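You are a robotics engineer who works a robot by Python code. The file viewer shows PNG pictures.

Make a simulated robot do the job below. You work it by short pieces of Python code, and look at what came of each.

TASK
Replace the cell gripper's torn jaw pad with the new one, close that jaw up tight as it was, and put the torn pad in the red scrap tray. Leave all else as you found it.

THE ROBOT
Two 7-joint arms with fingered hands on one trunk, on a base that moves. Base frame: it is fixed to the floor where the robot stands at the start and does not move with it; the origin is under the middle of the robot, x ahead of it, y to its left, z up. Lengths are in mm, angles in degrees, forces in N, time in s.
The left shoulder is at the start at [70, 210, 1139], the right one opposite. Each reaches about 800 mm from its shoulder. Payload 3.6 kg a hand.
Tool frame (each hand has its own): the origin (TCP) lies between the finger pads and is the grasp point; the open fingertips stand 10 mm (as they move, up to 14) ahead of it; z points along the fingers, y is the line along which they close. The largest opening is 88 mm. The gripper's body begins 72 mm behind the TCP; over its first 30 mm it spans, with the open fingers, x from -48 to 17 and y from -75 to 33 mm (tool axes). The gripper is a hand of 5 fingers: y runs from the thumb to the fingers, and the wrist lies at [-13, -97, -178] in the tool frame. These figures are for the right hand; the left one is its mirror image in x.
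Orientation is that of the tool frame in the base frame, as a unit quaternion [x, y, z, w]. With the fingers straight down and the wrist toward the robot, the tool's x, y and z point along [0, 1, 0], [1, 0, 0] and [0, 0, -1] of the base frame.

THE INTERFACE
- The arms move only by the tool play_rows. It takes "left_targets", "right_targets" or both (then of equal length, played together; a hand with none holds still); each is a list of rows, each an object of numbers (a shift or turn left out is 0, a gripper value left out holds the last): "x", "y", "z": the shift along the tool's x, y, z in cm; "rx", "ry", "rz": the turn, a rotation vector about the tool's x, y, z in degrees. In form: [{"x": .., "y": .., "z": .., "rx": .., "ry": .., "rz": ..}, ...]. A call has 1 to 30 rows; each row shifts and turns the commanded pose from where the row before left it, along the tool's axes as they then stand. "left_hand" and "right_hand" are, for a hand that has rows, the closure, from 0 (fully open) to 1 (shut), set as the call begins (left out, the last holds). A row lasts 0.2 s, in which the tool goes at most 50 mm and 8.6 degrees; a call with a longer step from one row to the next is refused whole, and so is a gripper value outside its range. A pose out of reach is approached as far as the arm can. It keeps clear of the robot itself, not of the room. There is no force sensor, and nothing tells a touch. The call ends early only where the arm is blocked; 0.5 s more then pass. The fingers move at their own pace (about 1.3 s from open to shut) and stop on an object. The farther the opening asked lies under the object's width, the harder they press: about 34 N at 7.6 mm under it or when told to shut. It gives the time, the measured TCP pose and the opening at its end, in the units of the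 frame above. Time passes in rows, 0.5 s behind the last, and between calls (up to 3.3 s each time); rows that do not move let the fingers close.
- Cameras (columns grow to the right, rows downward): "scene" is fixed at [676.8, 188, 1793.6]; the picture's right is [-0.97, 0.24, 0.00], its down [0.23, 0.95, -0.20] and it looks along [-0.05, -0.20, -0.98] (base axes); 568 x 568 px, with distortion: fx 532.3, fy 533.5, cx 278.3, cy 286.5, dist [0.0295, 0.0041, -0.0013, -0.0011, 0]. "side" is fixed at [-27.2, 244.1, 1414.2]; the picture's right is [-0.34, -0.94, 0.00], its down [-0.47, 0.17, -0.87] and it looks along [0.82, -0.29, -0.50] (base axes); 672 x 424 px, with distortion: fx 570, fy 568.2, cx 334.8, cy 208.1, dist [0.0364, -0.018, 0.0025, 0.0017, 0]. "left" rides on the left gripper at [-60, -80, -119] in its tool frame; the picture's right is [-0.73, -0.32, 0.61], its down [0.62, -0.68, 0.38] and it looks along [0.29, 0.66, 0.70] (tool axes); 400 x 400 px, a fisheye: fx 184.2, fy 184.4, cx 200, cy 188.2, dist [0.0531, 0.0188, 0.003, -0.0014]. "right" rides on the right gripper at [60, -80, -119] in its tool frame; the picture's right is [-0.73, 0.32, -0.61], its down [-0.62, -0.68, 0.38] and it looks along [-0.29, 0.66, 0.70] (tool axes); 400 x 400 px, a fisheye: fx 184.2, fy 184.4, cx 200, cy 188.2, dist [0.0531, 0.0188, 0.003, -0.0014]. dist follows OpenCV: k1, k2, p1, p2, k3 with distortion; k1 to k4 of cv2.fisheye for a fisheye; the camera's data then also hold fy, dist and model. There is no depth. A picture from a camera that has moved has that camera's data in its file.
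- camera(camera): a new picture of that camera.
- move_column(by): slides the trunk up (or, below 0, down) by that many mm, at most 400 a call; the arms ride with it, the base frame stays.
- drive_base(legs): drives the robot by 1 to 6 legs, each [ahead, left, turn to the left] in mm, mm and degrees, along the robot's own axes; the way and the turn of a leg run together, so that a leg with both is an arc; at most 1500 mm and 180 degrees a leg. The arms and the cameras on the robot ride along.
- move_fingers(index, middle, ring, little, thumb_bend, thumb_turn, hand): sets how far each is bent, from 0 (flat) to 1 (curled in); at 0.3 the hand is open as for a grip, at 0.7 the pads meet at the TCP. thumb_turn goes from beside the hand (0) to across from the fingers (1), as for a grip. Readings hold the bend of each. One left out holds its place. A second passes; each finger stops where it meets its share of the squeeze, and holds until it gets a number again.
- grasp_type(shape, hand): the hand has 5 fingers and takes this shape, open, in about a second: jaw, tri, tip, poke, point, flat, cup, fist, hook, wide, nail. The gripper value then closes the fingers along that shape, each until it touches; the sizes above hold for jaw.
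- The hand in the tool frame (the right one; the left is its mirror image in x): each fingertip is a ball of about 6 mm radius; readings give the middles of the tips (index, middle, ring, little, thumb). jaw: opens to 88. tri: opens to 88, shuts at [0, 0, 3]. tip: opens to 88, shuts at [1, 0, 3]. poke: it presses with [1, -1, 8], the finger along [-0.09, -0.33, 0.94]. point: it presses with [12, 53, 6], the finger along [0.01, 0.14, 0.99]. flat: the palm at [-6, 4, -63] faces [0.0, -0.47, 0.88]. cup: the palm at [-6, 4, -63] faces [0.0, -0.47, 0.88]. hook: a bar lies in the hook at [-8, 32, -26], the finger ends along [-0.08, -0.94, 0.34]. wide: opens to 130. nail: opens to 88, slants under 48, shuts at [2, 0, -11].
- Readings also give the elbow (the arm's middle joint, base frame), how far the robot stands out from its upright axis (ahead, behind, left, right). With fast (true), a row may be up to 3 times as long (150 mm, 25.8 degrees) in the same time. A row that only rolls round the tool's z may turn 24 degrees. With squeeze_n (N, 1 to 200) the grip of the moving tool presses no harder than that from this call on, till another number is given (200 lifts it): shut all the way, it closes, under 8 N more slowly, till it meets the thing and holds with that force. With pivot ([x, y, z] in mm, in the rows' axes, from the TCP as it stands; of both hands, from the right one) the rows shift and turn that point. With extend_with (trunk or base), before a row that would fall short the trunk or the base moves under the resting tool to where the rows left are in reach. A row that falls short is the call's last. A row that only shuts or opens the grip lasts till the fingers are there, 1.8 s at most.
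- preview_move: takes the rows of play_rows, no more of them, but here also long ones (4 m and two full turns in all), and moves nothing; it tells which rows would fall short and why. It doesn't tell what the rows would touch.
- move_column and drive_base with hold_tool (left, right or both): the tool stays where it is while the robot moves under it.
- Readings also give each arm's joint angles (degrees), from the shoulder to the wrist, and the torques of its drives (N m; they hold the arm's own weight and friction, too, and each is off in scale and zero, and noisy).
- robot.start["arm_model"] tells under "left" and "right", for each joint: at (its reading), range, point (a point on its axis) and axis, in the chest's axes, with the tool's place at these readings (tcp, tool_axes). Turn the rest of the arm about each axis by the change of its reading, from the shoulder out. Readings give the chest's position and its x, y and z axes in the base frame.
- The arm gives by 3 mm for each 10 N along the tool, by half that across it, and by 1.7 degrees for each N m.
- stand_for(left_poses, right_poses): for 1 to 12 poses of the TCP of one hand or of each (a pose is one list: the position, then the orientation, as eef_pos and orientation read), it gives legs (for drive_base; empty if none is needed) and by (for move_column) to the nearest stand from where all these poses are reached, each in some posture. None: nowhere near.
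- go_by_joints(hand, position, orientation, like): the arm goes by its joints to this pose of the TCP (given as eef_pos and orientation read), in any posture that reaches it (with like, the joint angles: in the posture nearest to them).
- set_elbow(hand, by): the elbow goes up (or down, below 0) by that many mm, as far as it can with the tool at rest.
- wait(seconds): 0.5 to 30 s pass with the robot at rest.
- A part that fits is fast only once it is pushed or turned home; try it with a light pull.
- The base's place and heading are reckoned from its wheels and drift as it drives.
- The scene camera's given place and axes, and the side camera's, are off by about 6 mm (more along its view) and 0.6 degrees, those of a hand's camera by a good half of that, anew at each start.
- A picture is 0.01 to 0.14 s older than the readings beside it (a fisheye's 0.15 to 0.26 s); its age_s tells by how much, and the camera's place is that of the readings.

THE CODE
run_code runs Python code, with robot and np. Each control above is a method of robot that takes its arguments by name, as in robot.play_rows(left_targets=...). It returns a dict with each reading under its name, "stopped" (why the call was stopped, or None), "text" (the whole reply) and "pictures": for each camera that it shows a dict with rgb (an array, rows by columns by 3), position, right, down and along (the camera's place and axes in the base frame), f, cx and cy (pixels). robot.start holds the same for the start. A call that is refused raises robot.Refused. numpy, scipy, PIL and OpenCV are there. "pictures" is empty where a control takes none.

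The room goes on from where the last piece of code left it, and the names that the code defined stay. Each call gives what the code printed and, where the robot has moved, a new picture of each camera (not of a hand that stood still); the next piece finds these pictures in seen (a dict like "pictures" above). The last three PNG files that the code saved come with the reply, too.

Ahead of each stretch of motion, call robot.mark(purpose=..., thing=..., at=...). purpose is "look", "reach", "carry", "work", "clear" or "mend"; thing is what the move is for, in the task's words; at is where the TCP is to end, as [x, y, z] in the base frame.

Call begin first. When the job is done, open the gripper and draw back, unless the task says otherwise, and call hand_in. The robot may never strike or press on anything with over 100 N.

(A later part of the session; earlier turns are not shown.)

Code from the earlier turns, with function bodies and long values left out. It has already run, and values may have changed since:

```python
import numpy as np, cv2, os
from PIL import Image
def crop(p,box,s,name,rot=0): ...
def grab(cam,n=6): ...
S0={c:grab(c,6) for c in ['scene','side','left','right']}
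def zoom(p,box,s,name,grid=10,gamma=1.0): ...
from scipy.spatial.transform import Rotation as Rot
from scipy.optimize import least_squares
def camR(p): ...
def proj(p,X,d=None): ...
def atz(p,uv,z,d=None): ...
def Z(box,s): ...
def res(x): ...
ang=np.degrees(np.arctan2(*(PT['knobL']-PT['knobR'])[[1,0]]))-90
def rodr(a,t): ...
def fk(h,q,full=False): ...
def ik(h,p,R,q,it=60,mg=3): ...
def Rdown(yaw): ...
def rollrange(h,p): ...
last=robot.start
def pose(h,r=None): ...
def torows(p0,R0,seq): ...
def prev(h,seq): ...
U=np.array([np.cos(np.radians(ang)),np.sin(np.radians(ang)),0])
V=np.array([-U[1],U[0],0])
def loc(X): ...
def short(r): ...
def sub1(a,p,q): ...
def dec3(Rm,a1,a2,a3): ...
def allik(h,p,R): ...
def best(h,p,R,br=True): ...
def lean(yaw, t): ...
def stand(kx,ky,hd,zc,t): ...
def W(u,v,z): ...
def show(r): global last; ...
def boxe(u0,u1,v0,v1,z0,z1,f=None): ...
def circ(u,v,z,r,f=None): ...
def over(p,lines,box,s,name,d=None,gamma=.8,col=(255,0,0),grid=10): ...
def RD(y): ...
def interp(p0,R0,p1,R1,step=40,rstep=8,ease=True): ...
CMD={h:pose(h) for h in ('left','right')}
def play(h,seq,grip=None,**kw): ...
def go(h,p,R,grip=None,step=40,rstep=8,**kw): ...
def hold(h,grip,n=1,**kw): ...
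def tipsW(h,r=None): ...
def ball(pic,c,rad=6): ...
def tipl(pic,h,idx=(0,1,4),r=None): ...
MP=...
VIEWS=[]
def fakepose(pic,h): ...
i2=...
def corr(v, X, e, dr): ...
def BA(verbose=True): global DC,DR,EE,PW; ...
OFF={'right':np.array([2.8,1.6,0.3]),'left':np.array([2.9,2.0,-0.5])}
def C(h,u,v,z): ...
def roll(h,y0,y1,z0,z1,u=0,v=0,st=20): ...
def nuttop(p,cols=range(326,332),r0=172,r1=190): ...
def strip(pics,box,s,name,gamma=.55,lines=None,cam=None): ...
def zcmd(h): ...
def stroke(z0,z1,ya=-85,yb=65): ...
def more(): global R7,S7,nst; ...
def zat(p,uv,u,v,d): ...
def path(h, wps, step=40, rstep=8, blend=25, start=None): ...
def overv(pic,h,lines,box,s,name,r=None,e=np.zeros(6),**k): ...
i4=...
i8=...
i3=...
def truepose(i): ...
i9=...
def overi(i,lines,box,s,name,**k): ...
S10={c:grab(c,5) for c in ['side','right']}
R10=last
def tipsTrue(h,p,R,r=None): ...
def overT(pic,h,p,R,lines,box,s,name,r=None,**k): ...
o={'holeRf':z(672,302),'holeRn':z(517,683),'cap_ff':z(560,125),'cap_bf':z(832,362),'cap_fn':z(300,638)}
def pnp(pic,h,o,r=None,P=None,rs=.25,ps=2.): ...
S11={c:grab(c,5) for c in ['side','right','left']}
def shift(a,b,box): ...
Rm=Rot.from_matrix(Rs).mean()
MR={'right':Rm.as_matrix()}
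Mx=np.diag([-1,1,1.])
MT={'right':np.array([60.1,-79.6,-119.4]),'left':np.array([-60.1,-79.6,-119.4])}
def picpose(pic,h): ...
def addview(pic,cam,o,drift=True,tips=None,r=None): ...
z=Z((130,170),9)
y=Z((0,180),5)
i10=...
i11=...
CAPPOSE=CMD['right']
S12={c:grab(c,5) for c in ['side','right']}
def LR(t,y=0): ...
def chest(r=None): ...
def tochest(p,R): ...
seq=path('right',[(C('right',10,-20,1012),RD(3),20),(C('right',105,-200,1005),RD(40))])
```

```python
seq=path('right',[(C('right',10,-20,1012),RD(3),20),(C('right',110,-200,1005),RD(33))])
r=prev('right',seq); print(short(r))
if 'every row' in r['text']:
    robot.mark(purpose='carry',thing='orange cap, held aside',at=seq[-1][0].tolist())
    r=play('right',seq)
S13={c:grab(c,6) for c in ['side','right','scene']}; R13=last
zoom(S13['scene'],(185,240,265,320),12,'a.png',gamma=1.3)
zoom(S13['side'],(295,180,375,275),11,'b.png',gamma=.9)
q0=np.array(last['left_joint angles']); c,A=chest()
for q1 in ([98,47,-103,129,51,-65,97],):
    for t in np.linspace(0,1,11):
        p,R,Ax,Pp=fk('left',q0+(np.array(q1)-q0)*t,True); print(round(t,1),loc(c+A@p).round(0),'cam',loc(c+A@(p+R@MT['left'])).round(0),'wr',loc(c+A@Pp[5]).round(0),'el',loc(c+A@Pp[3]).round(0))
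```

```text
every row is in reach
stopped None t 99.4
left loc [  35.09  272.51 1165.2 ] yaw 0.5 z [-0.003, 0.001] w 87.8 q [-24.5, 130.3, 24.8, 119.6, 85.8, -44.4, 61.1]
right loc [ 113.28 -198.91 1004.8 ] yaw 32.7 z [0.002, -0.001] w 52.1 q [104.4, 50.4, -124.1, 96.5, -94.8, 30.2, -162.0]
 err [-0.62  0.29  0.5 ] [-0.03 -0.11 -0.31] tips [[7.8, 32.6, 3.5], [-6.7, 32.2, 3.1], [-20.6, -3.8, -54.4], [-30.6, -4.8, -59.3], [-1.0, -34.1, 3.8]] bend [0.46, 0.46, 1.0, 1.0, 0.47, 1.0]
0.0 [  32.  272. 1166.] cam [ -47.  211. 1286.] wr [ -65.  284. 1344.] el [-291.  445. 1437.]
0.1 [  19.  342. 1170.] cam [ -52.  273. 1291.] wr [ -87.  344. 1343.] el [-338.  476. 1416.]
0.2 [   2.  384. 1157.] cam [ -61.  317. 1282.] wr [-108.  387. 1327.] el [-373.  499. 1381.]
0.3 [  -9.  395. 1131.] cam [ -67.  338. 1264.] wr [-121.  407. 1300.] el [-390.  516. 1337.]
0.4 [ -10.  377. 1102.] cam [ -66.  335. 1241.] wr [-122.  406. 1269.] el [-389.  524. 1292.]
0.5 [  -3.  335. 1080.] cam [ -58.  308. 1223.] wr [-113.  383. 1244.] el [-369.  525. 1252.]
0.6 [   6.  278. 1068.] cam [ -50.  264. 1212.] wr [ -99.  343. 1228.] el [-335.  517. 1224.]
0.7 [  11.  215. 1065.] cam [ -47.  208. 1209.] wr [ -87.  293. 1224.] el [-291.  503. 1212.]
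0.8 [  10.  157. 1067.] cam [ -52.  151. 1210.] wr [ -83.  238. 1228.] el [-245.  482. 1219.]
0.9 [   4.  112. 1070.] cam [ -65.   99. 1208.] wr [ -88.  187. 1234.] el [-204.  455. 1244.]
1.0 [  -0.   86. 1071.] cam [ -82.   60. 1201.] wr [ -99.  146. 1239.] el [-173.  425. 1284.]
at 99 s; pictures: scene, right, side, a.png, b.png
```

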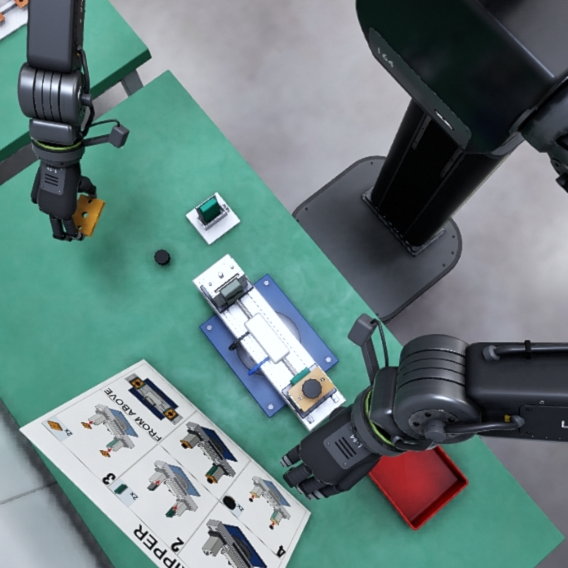

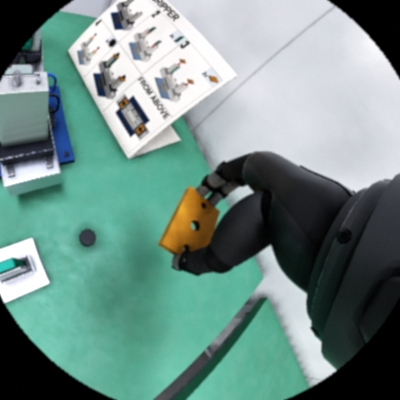

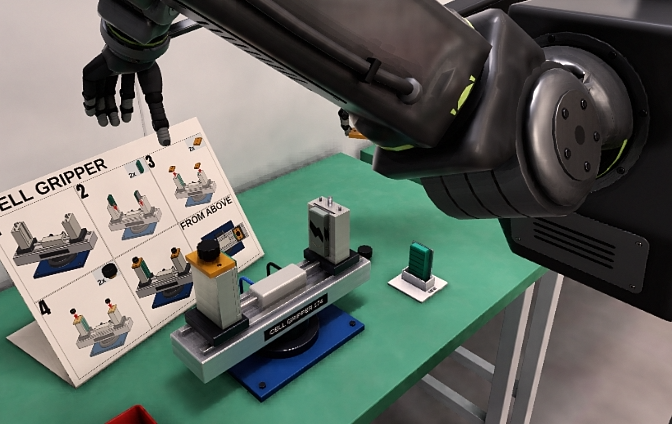

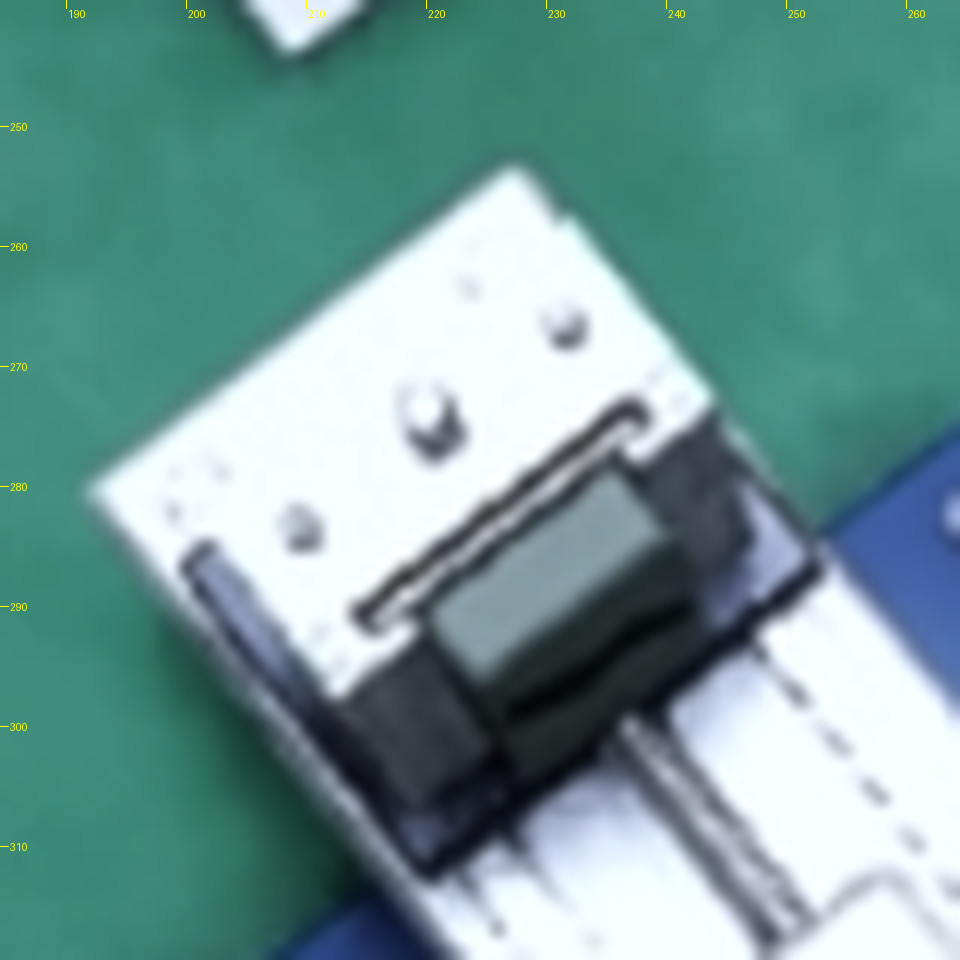

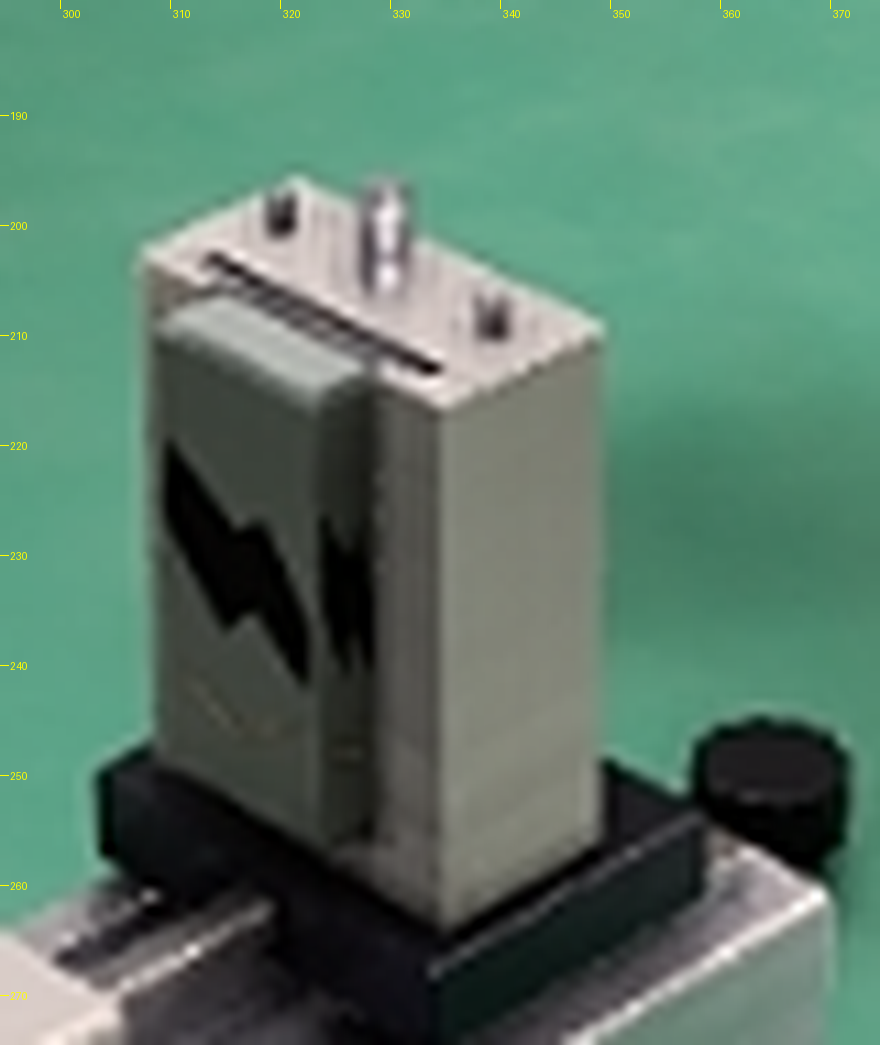

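```python
z=Z((185,240),12)
for n,uv,h in [('slot bf',(348,613),967),('slot bn',(635,393),967),('slot fn',(655,420),967),('slot ff',(372,640),967),('rub fb',(426,603),963),('rub nb',(612,466),963),('rub nf',(668,538),963),('rub ff',(481,680),963),('jaw ff',(335,700),967),('jaw fn',(717,402),967),('jaw bn',(570,213),967),('lip f',(420,635),967),('lip n',(635,465),967)]:
    print(n,loc(atz(S13['scene'],z(*uv),h,DC['scene'])))
def padmodel(f):  # origin: middle of the backing plate's front face, at its top
    return boxe(-20,20,-3,0,-80,0,f)+boxe(-15,15,0,14,-78,-2.5,f)
def frame(u,v,zz,yaw=0,ru=0,rv=0):
    B=np.c_[U,V,[0,0,1]]; R=B@Rot.from_euler('xyz',[ru,rv,yaw],degrees=True).as_matrix(); o=W(u,v,zz)
    return lambda a,b,c:o+R@np.array([a,b,c])
newp=padmodel(frame(-69.8,-160.3,850.5))
def side3(ims,name):
    o=Image.new('RGB',(sum(i.width for i in ims),max(i.height for i in ims))); x=0
    for i in ims: o.paste(i,(x,0)); x+=i.width
    o.save(name)
def shownew(newp):
    side3([over(S0['scene'],newp,(190,188,232,232),15,None,DC['scene']),over(S0['side'],newp,(398,234,440,296),13,None,DC['side'])],'a.png')
    side3([overi(i8,newp,(0,255,100,375),7,None),overi(i4,newp,(55,325,110,375),12,None)],'b.png')
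    side3([overi(i10,newp,(168,300,222,350),13,None),overi(i2,newp,(168,195,210,230),15,None)],'c.png')
shownew(newp)
```

```text
slot bf [ 23.31  11.31 967.  ]
slot bn [-24.29  11.38 967.  ]
slot fn [-24.13  15.93 967.  ]
slot ff [ 23.03  16.15 967.  ]
rub fb [ 14.37  15.71 963.  ]
rub nb [-16.15  16.38 963.  ]
rub nf [-16.    28.74 963.  ]
rub ff [ 14.95  28.47 963.  ]
jaw ff [ 31.65  19.51 967.  ]
jaw fn [-32.03  19.12 967.  ]
jaw bn [-32.53 -13.48 967.  ]
lip f [ 17.69  19.56 967.  ]
lip n [-18.34  19.1  967.  ]
at 99 s; pictures: a.png, b.png, c.png
```

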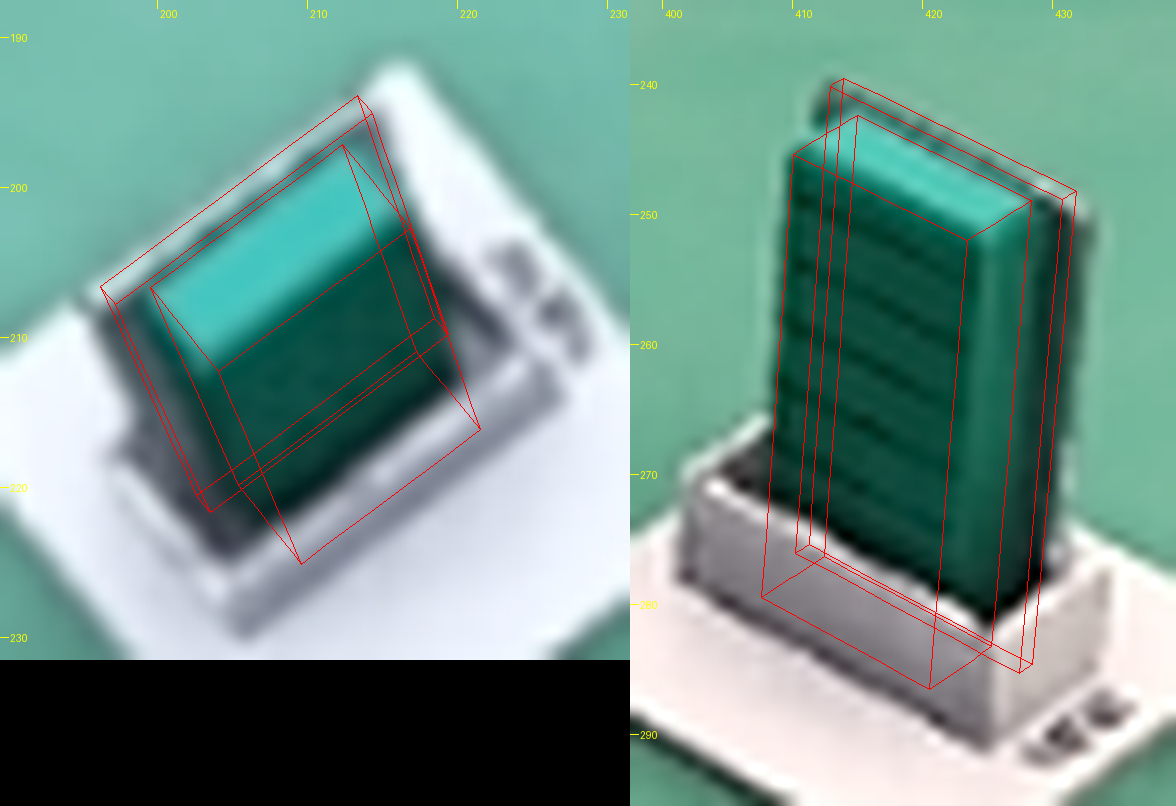

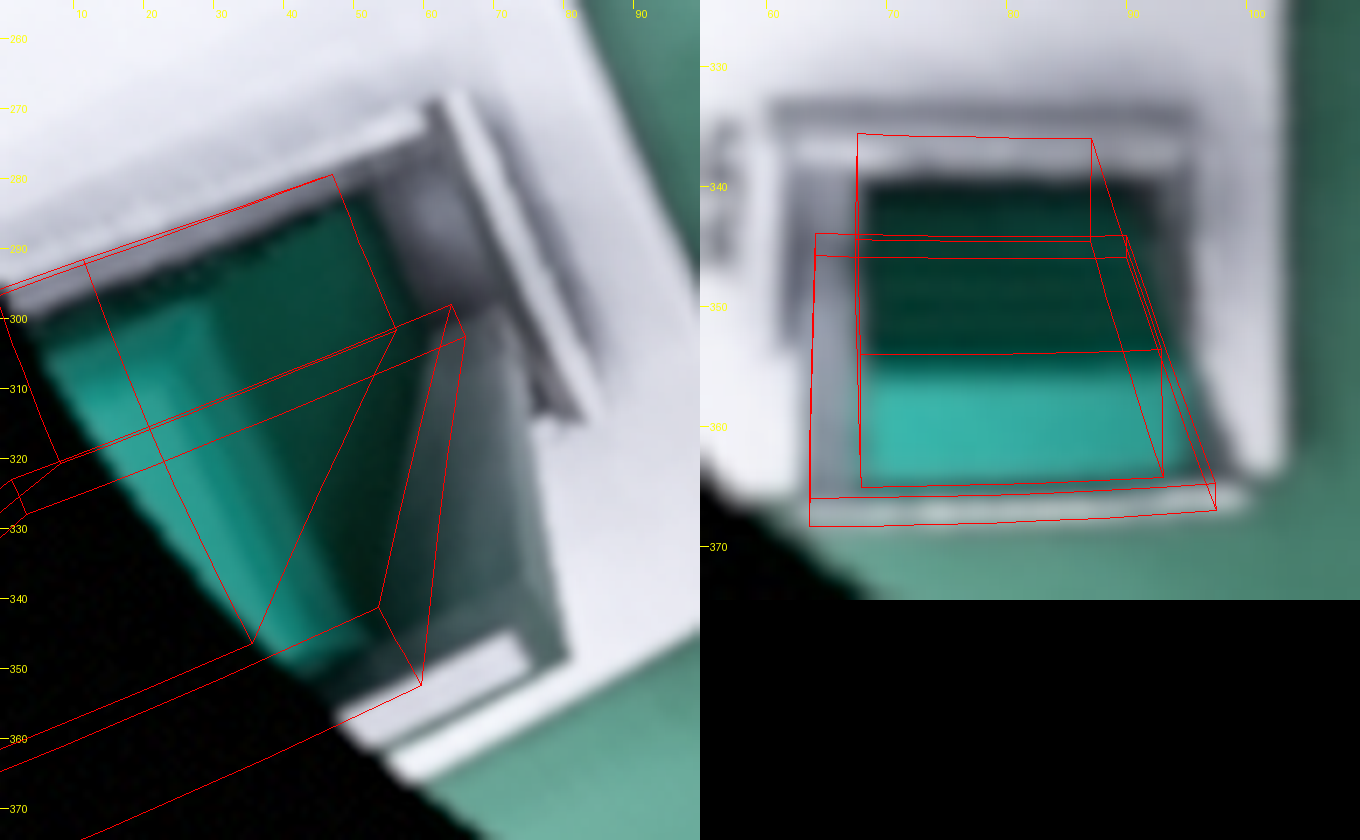

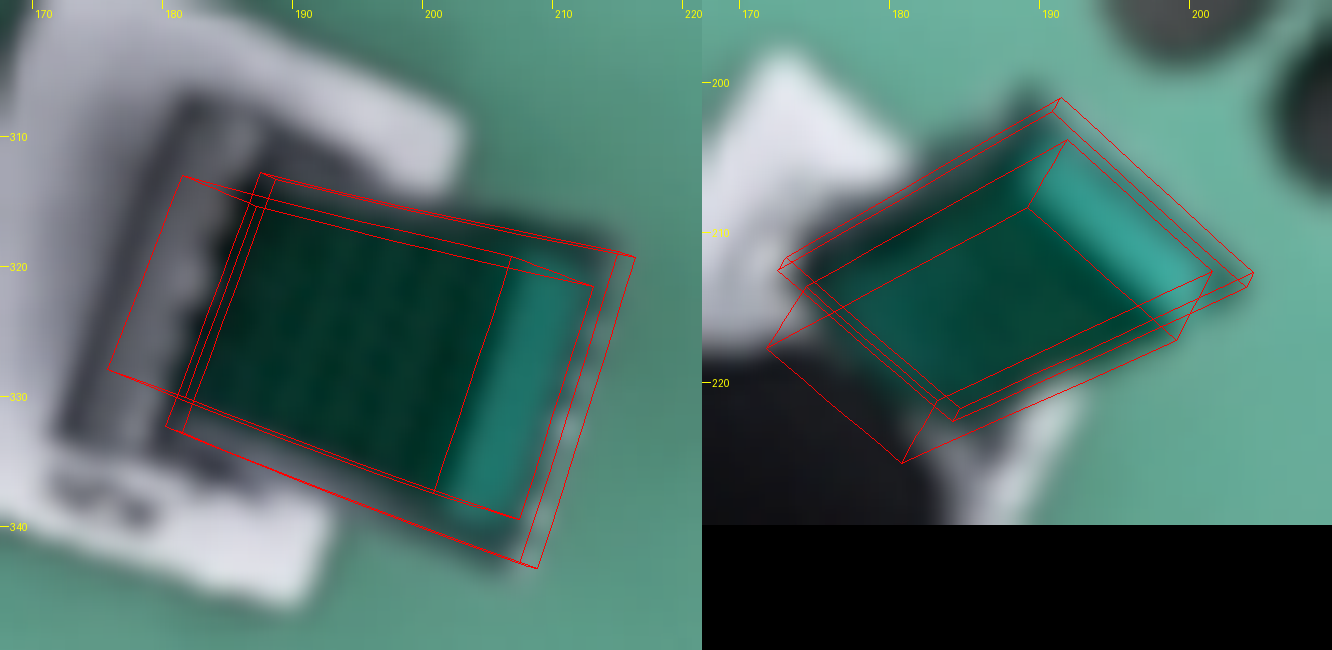

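```python
OFF['left']=np.array([3.0,1.0,-2.0])
p,R=C('left',0,45,1045),LR(15)
Q,mg,El=allik('left',*tochest(p,R)); k=(Q[:,1]<90)&(Q[:,5]<0); q1=Q[k][mg[k].argmax()]; print(q1)
print([loc(c+A@fk('left',q0+(q1-q0)*t)[0]).round(0).tolist() for t in np.linspace(0,1,11)])
robot.mark(purpose='reach',thing='torn jaw pad',at=C('left',0,26.5,957).tolist())
r=robot.grasp_type(shape='tip',hand='left'); print(r['left_fingertips'],r['left_grip_width'])
r=robot.go_by_joints(hand='left',position=p.tolist(),orientation=Rot.from_matrix(R).as_quat().tolist(),like=q1.tolist()); show(r); CMD['left']=(p,R)
print(r['left_fingertips'])
S14={c:grab(c,6) for c in ['side','left','right']}; R14=last
def overv(pic,h,lines,box,s,name,e=np.zeros(6),**k):
    v=dict(drift=True,p=picpose(pic,h)[0]); return over(pic,[corr(v,L,e,DR) for L in lines],box,s,name,DC[h],**k)
MP.update({'jaw_ff':(31.7,19.4,967),'jaw_fn':(-32.1,19.2,967),'jaw_bn':(-32.3,-13.3,967),'jaw_bf':(31.7,-13.3,967),'stud':(-.2,-.3,982),'pinf':(21.7,-.1,973),'pinn':(-22.1,-.4,973)})
jaw=boxe(-32.2,31.8,-13.3,19.3,877,967)+[np.array([W(*a,967) for a in [(-18.2,19.3),(-18.2,16),(-23.5,16),(-23.5,11.4),(23,11.4),(23,16),(17.8,16),(17.8,19.3)]])]
def padmodel(f): return boxe(-22,22,-3,0,-80,0,f)+boxe(-17,17,0,13.5,-77,-3,f)
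overv(S14['left'],'left',jaw+padmodel(frame(-.3,15.3,966.5)),(190,180,290,280),10,'a.png',gamma=.8)
overv(S14['left'],'left',[PW[n][None] for n in PW],(100,100,400,400),4,'b.png',gamma=.8)
```

```text
[ 105.2    34.74 -116.05  124.63   47.83  -59.6   110.91]
[[32.0, 272.0, 1166.0], [20.0, 348.0, 1168.0], [4.0, 389.0, 1147.0], [-3.0, 392.0, 1114.0], [1.0, 360.0, 1081.0], [12.0, 301.0, 1059.0], [21.0, 227.0, 1049.0], [21.0, 153.0, 1049.0], [13.0, 92.0, 1050.0], [3.0, 54.0, 1047.0], [3.0, 46.0, 1043.0]]
[[-1.1, 48.9, 2.4], [6.5, -2.3, -38.3], [20.4, -5.7, -43.1], [30.4, -8.1, -46.2], [-0.2, -50.6, 1.2]] 87.3
stopped None t 104.5
left loc [   3.84   45.74 1043.2 ] yaw -0.0 z [-0.003, -0.256] w 87.7 q [105.4, 34.9, -115.8, 125.2, 48.0, -60.1, 111.1]
right loc [ 113.48 -200.87 1002.4 ] yaw 32.7 z [0.002, -0.001] w 52.2 q [104.7, 50.4, -124.4, 96.5, -94.7, 30.0, -162.0]
[[-0.4, 49.5, 0.5], [6.7, -3.6, -38.6], [21.5, -6.3, -46.3], [29.9, -6.9, -50.8], [-0.2, -50.6, 1.2]]
at 105 s; pictures: scene, left, side, a.png, b.png
```

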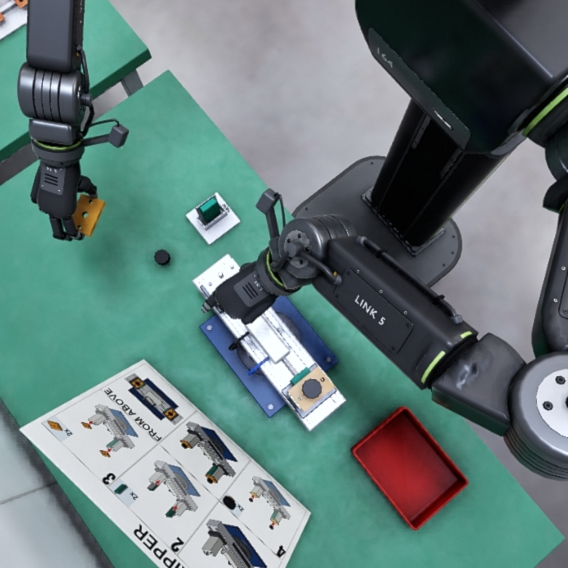

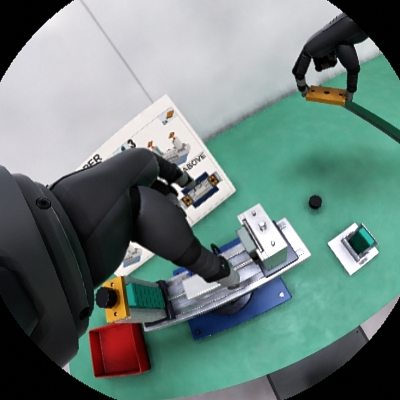

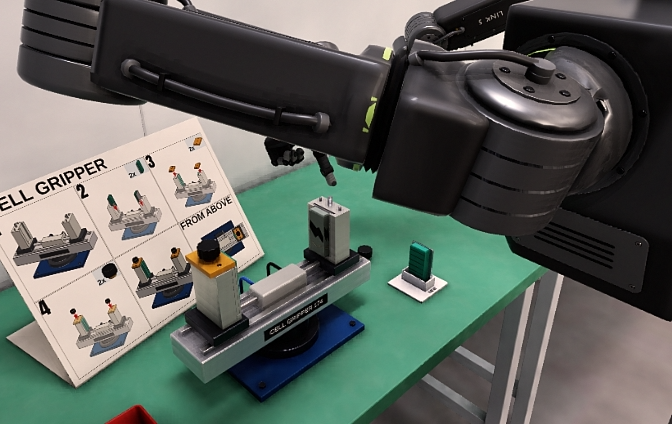

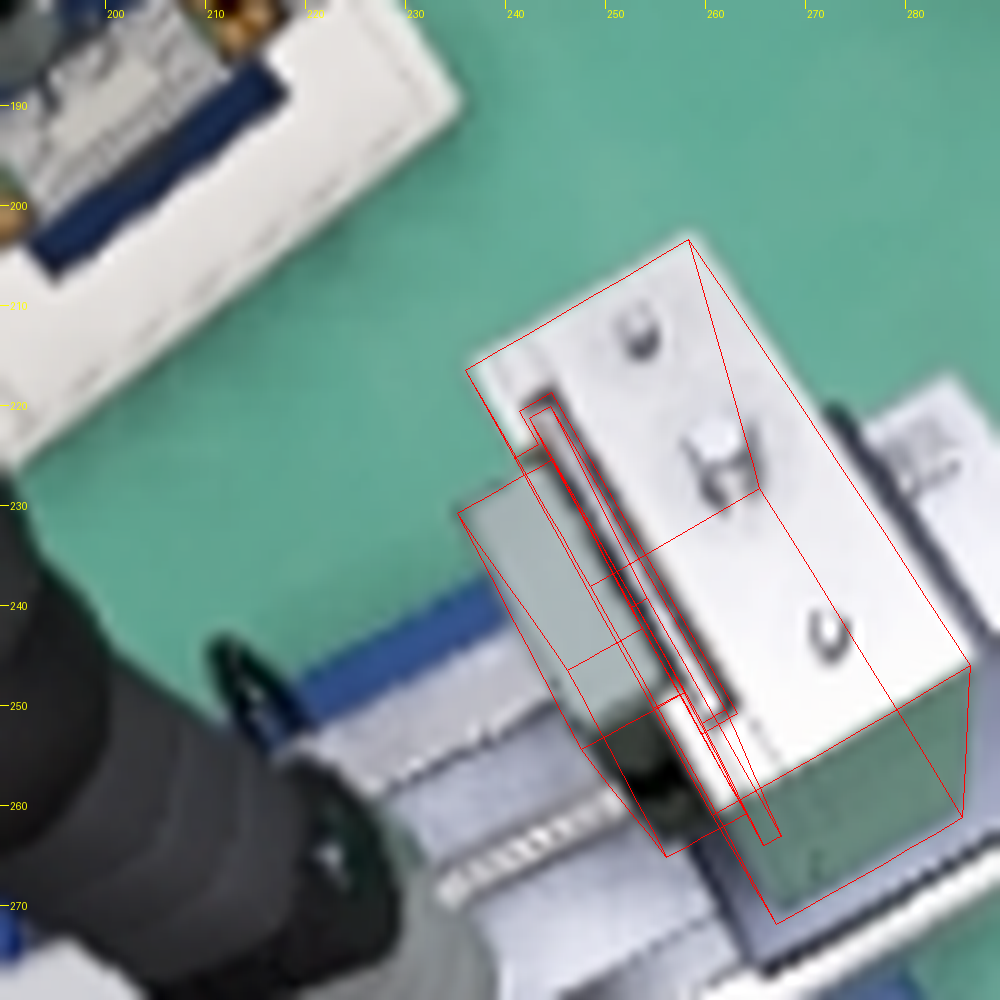

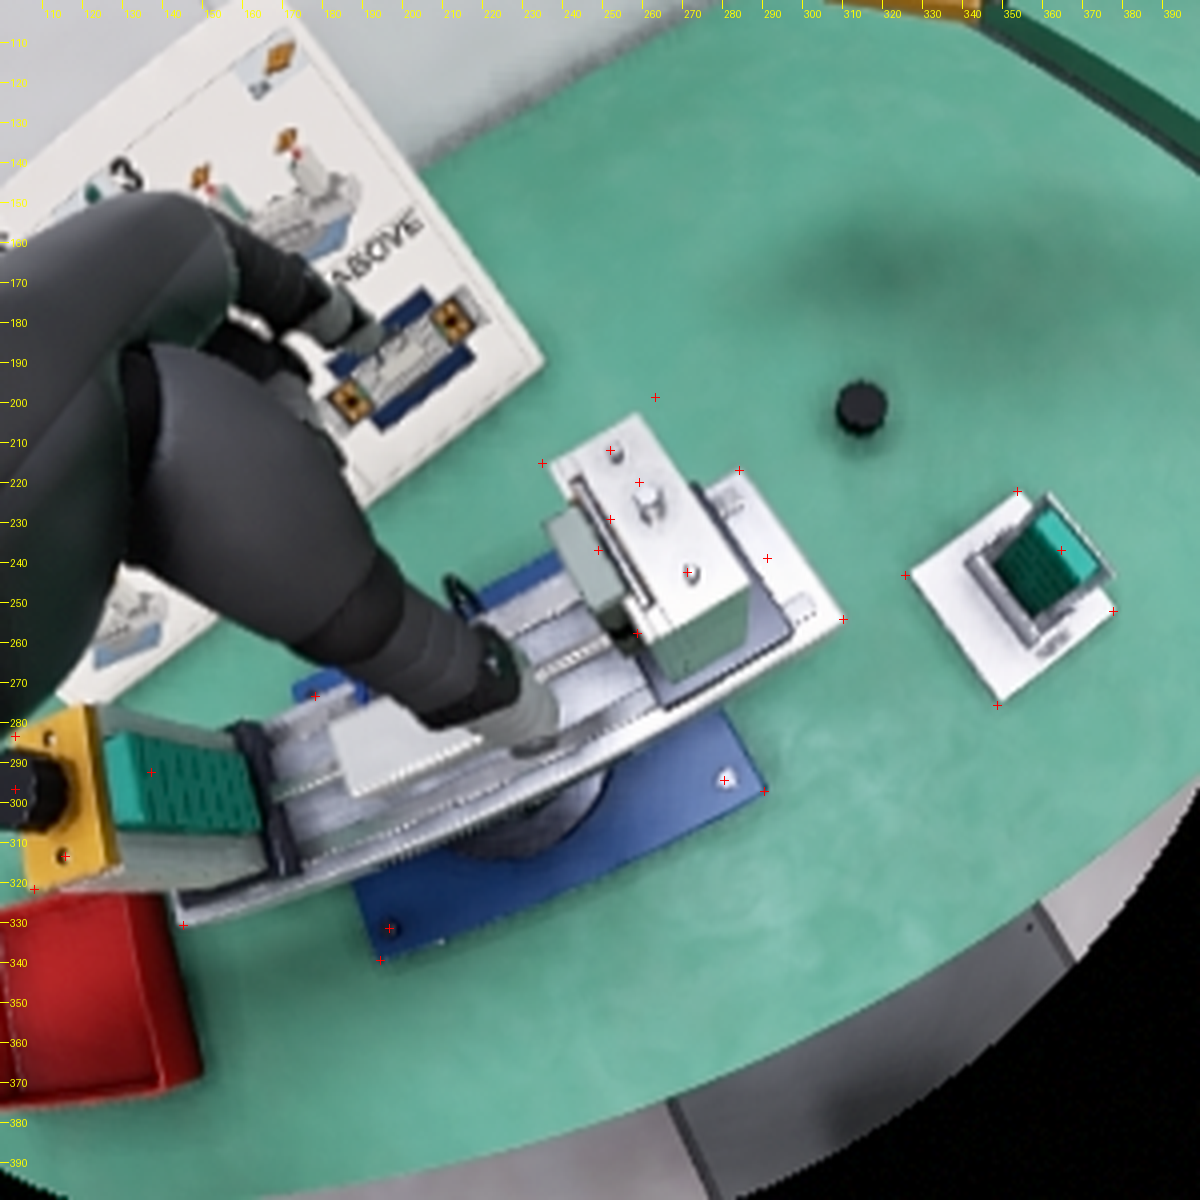

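```python
z=Z((190,180),10); y=Z((100,100),4)
i14=addview(S14['left'],'left',{'jaw_ff':z(468,366),'jaw_bf':z(692,230),'jaw_bn':z(976,662),'jaw_fn':z(722,808),'boltRn':y(727,778),'boltLn':y(392,929),'blueRn':y(767,791),'blueLn':y(379,962),'railRn':y(846,618),'railRf':y(741,469),'railLn':y(178,926),'holeLn':y(63,856),'hold_ff':y(908,574),'hold_fn':y(1001,704),'hold_bn':y(1116,609),'newpad':y(1065,548)})
z=Z((185,240),12); VIEWS[0]['o'].update({'jaw_ff':z(335,700),'jaw_fn':z(717,402),'jaw_bn':z(570,213)})
z=Z((295,180),11); VIEWS[1]['o'].update({'jaw_ff':z(136,250),'jaw_fn':z(443,408),'jaw_bn':z(608,326),'jaw_bf':z(298,175)})
BA(False); print(DC,DR,EE[i14],truepose(i14),{n:loc(PW[n]).round(1).tolist() for n in PW if 'jaw' in n})
seq=path('left',[(C('left',-.3,33,985),LR(15),30),(C('left',-.3,29.5,957),LR(15),14)])
r=play('left',seq,grip=.42)
S15={c:grab(c,6) for c in ['side','left','right']}; R15=last
def tipsP(pic,h,idx,r=None):
    p,R=picpose(pic,h); return [ball(pic,p+R@np.array((r or last)[h+'_fingertips'][i])) for i in idx]
v=dict(drift=True,p=picpose(S15['left'],'left')[0])
over(S15['left'],[corr(v,L,np.zeros(6),DR) for L in jaw+padmodel(frame(-.3,15.3,966.5))]+tipsP(S15['left'],'left',(0,4)),(160,150,290,280),8,'a.png',DC['left'],gamma=.7)
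zoom(S15['left'],(160,150,290,280),8,'b.png',gamma=.7)
zoom(S15['side'],(285,170,365,250),12,'c.png',gamma=.7)
```

```text
{'scene': array([-0.05,  0.6 ,  2.75, -0.  , -0.54,  0.14]), 'side': array([1.76, 1.32, 8.8 , 0.47, 0.01, 0.27]), 'left': array([ 0.38,  1.54,  1.41, -0.04,  0.03, -0.13]), 'right': array([ 1.41, -0.98,  1.11, -0.23, -0.29,  0.35])} [ 2.24  2.08 -1.97  0.25] [ 0.21 -0.29  0.74 -0.02  0.02  0.02] [   1.34   45.1  1043.68] {'jaw_bf': [31.9, -13.3, 967.0], 'jaw_bn': [-32.5, -13.1, 967.0], 'jaw_ff': [31.5, 19.5, 966.9], 'jaw_fn': [-32.1, 19.0, 966.5]}
stopped None t 106.2
left loc [  2.5   30.84 955.2 ] yaw -0.0 z [-0.003, -0.256] w 51.1 q [92.4, 29.3, -119.5, 118.5, 32.7, -59.3, 118.1]
right loc [ 113.48 -201.1  1002.1 ] yaw 32.7 z [0.002, -0.001] w 52.2 q [104.4, 50.3, -124.5, 96.4, -95.0, 29.8, -161.9]
 err [-0.2   0.34  0.2 ] [ 0.06  0.22 -0.  ] tips [[0.2, 30.8, 3.9], [6.7, -3.6, -38.6], [21.1, -5.3, -46.3], [30.6, -7.5, -52.0], [-0.3, -31.7, 3.4]] bend [0.47, 0.93, 0.95, 0.96, 0.47, 1.0]
at 106 s; pictures: scene, left, side, a.png, b.png, c.png
```

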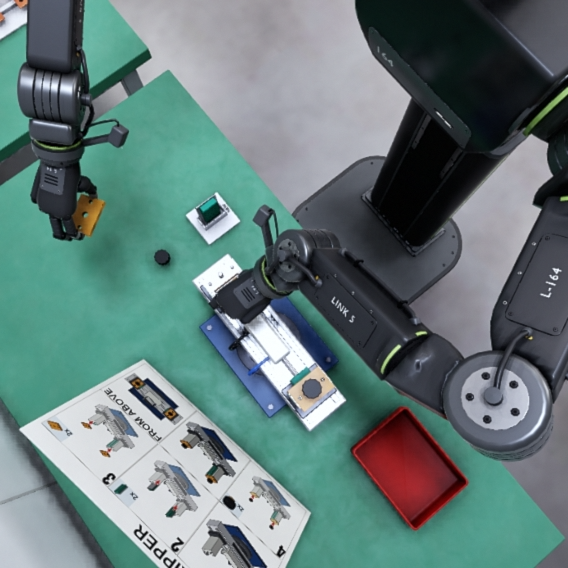

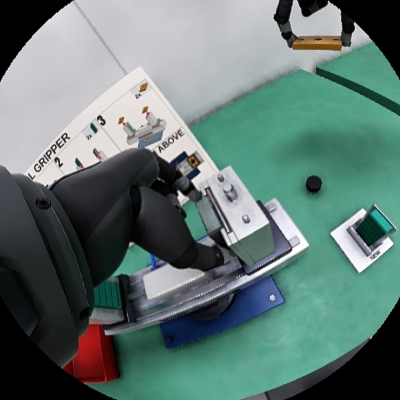

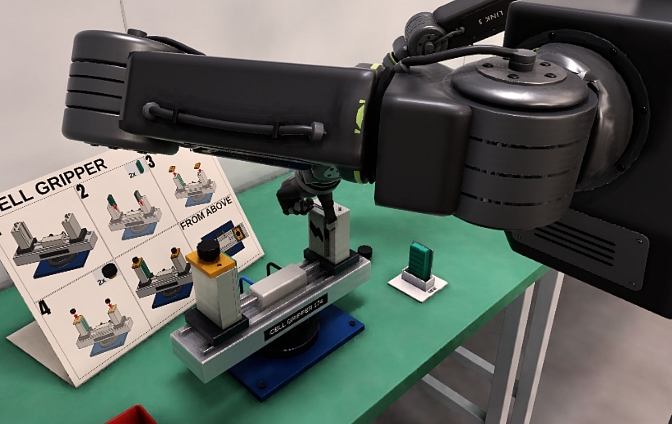

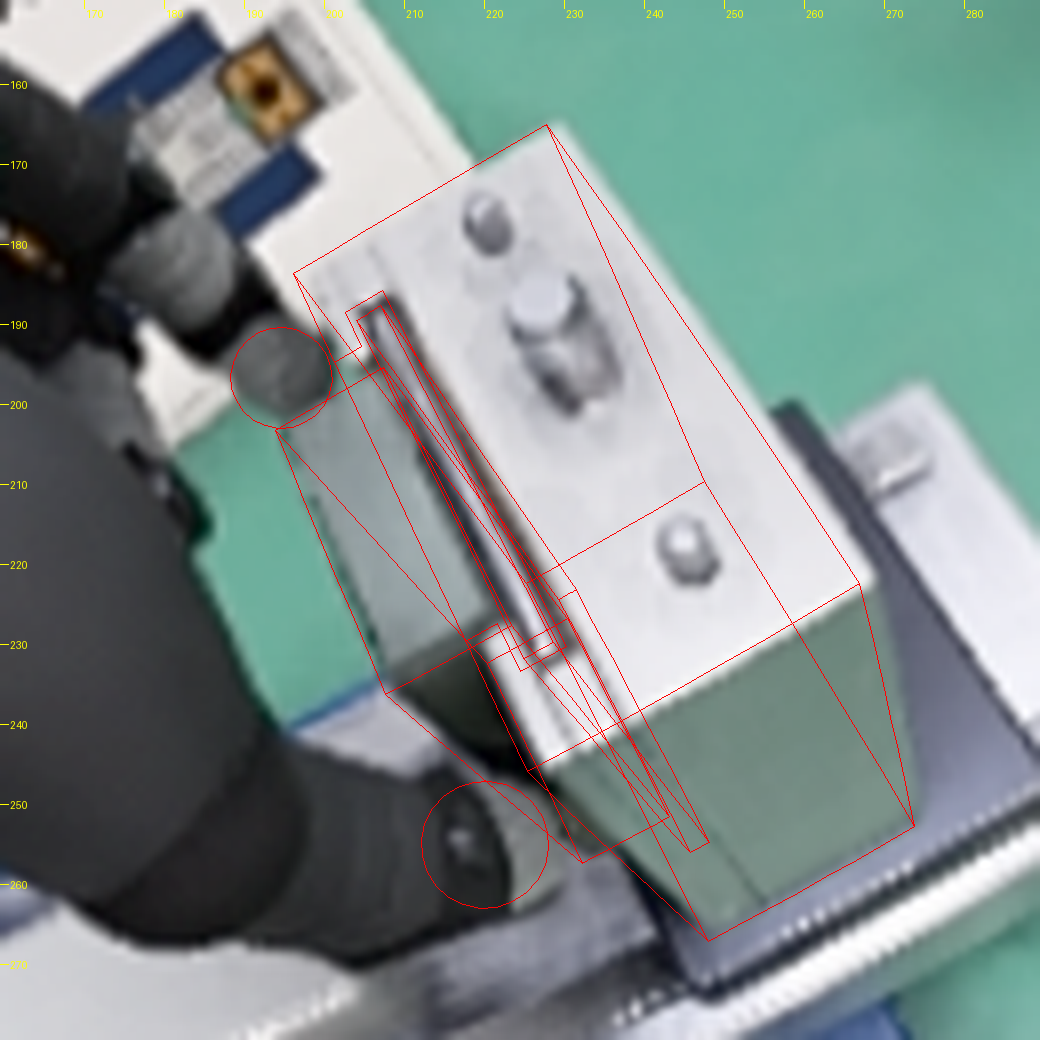

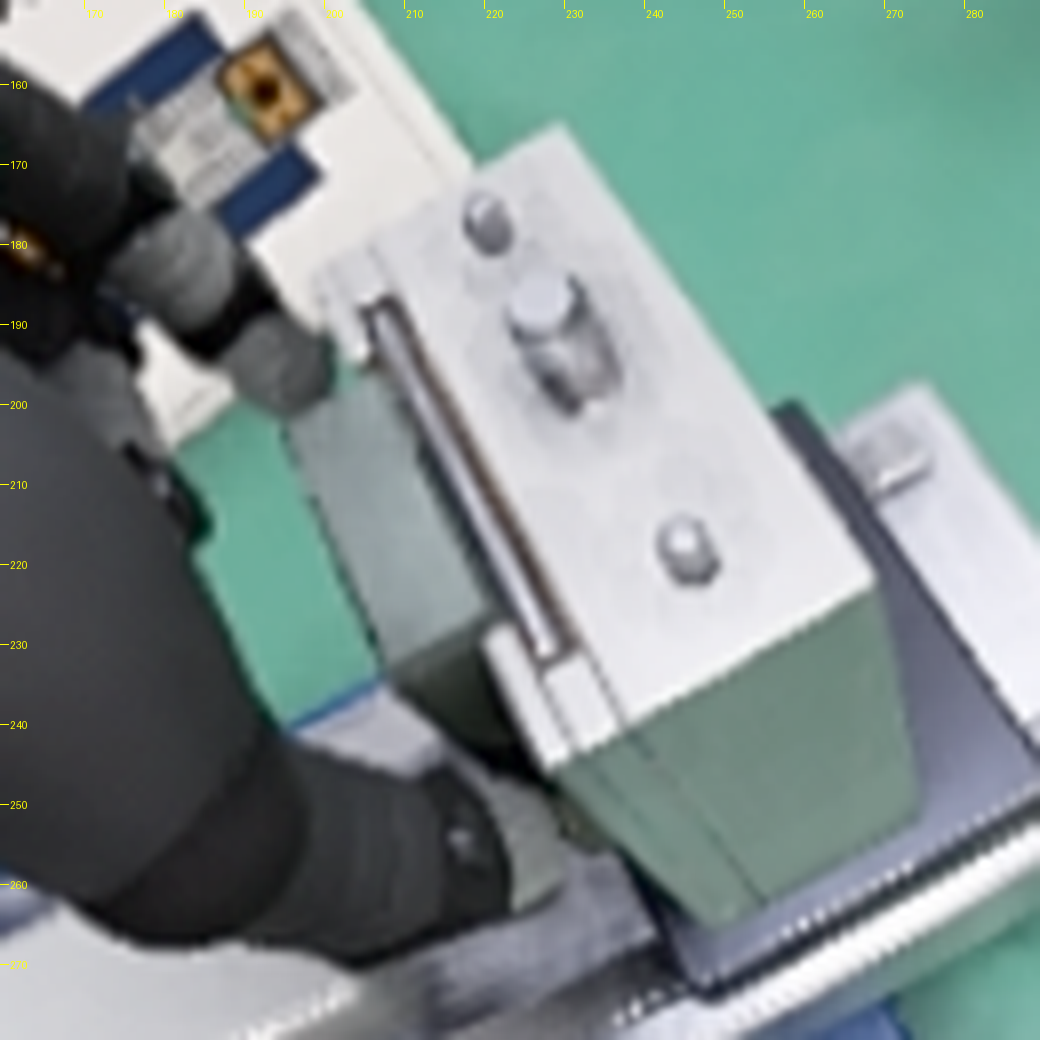

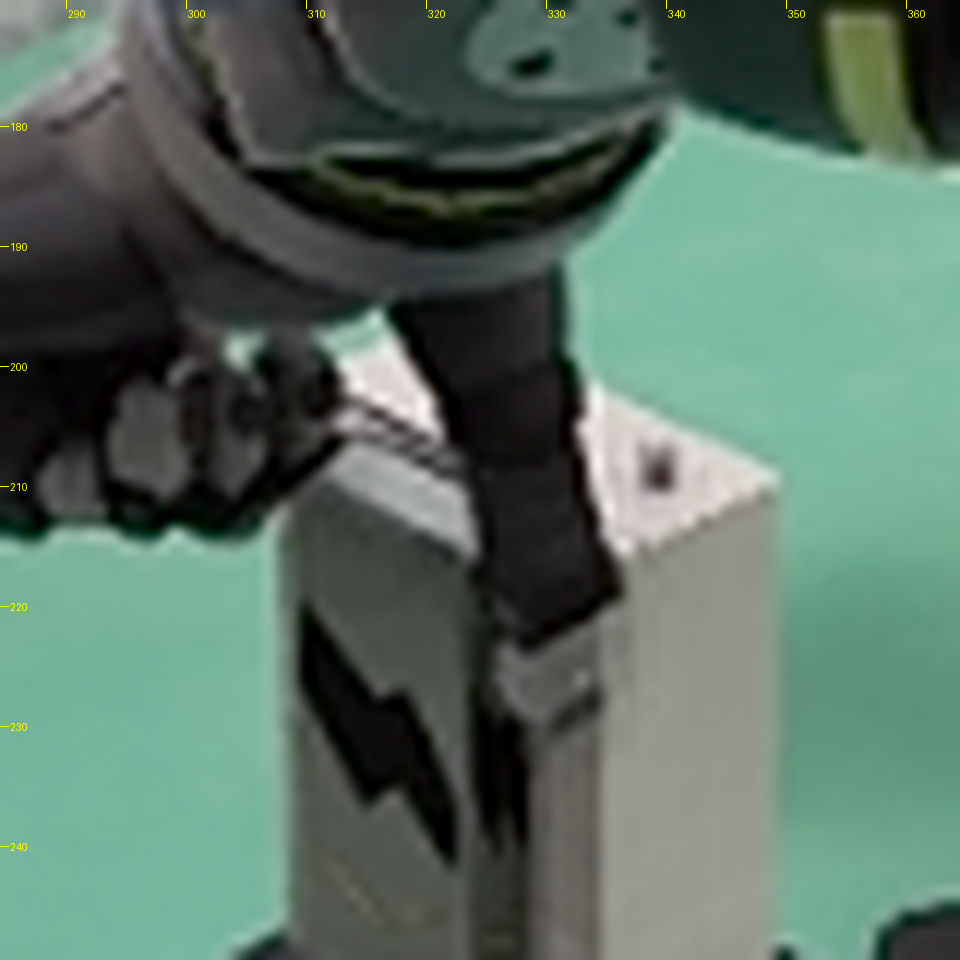

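```python
z=Z((160,150),8)
i15=addview(S15['left'],'left',{'jaw_ff':z(310,271),'jaw_bf':z(561,119),'jaw_bn':z(879,581),'jaw_fn':z(545,771),'stud':z(541,304),'railRf':z(922,380)},tips={0:z(285,366)})
overv(S15['left'],'left',[PW[n][None] for n in PW],(150,190,400,360),5,'b.png',gamma=.8)
BA(False); print(DC['left'],EE[i15],truepose(i15),loc(PW['stud']))
def rayv(i,uv,u):
    v=VIEWS[i]; f=lambda q:proj(v['pic'],corr(v,W(u,q[0],q[1]),EE[i],DR),DC[v['cam']])[0]-uv
    return least_squares(f,[25,955.]).x
def rayz(i,uv,zz):
    v=VIEWS[i]; f=lambda q:proj(v['pic'],corr(v,W(q[0],q[1],zz),EE[i],DR),DC[v['cam']])[0]-uv
    return least_squares(f,[0,15.]).x
print('index edge',rayv(i15,z(333,355),31),'centre',rayv(i15,z(285,366),31),'thumb edge',rayv(i15,z(562,850),-31),rayv(i15,z(545,795),-28))
for n,uv,h in [('slot bf',(392,293),967),('slot ff',(360,311),967),('slot bn',(583,645),967),('slot fn',(542,671),967),('lipn in',(506,620),967),('lipn f',(482,635),967),('lipf in',(371,355),967),('plate far',(381,315),966),('plate near',(548,650),966),('rub fn',(390,668),963),('rub ff',(280,422),963),('rub bn',(487,613),963),('pin n',(684,536),973),('pin f',(484,210),973)]:
    print(n,rayz(i15,z(*uv),h))
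```

```text
[ 0.05  2.21  1.49 -0.04  0.02 -0.16] [-0.13 -1.1  -0.07 -0.01  0.   -0.04] [  0.76  29.65 957.67] [ -0.16  -0.16 982.03]
index edge [ 22.77 952.65] centre [ 28.09 955.35] thumb edge [ 24.61 941.51] [ 22.63 949.94]
slot bf [22.47 12.16]
slot ff [22.56 16.09]
slot bn [-23.72  11.55]
slot fn [-24.    15.81]
lipn in [-17.83  16.68]
lipn f [-17.98  19.24]
lipf in [16.61 17.11]
plate far [21.44 14.36]
plate near [-22.01  14.6 ]
rub fn [-14.32  29.06]
rub ff [18.12 29.62]
rub bn [-14.15  18.44]
pin n [-22.31  -0.71]
pin f [20.73 -0.57]
at 106 s; pictures: b.png
```

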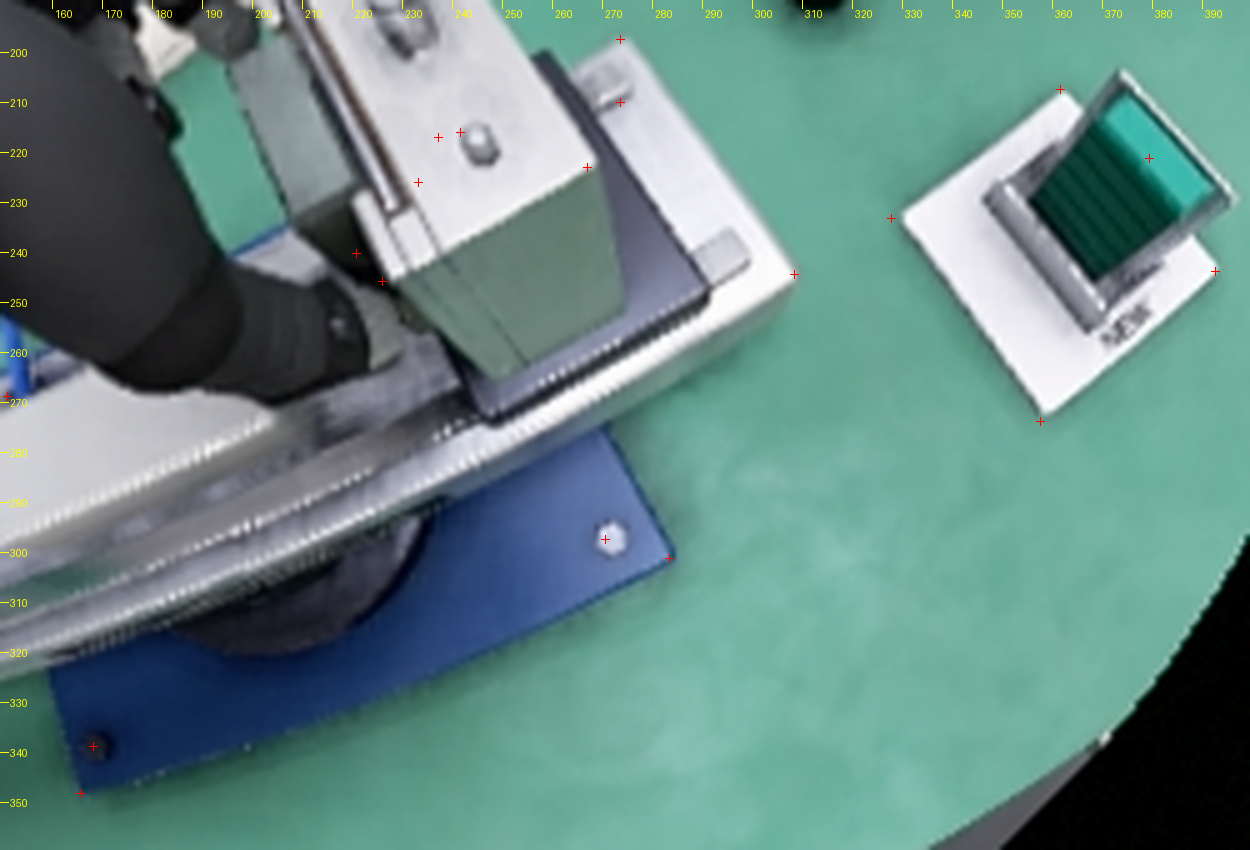

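```python
y=Z((150,190),5); VIEWS[i15]['o'].update({'boltRn':y(611,539),'boltLn':y(99,747),'blueRn':y(675,557),'blueLn':y(82,794),'railRn':y(797,272),'hold_ff':y(901,217),'hold_fn':y(1044,418),'hold_bn':y(1219,269),'hold_bf':y(1066,88),'newpad':y(1156,157)})
r=play('left',[(C('left',-1.0,26.3,957),LR(15))])
r=hold('left',1.0,n=3,squeeze_n=200)
S16={c:grab(c,6) for c in ['side','left','right']}; R16=last
strip([S15['left'],S16['left']],(170,160,270,275),8,'a.png',gamma=.7)
zoom(S16['side'],(285,170,365,250),10,'c.png',gamma=.7)
```

```text
stopped None t 106.8
left loc [  3.23  27.64 954.9 ] yaw 0.0 z [-0.002, -0.258] w 51.0 q [92.2, 28.9, -119.2, 118.4, 32.8, -59.7, 118.3]
right loc [ 113.48 -201.1  1002.1 ] yaw 32.7 z [0.002, -0.001] w 52.3 q [104.4, 50.3, -124.5, 96.4, -94.9, 29.8, -161.9]
 err [ 1.23  0.34 -0.1 ] [0.   0.12 0.01] tips [[0.2, 30.8, 3.9], [6.7, -3.6, -38.6], [21.1, -5.3, -46.3], [30.6, -7.5, -52.0], [-0.3, -31.7, 3.4]] bend [0.47, 0.93, 0.95, 0.96, 0.47, 1.0]
stopped None t 108.1
left loc [  3.19  27.55 955.  ] yaw 0.0 z [-0.0, -0.257] w 26.6 q [92.2, 28.9, -119.2, 118.5, 32.8, -59.7, 118.3]
right loc [ 113.39 -201.05 1002.1 ] yaw 32.7 z [0.002, -0.001] w 52.2 q [104.4, 50.3, -124.5, 96.4, -95.0, 29.8, -161.8]
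 err [1.19 0.25 0.  ] [0.1  0.06 0.02] tips [[0.1, 21.8, 4.1], [7.2, -2.8, -39.8], [21.1, -5.3, -46.3], [30.6, -7.5, -52.0], [1.0, -20.3, 3.2]] bend [0.56, 0.93, 0.95, 0.96, 0.58, 1.0]
at 108 s; pictures: scene, left, side, a.png, c.png
```

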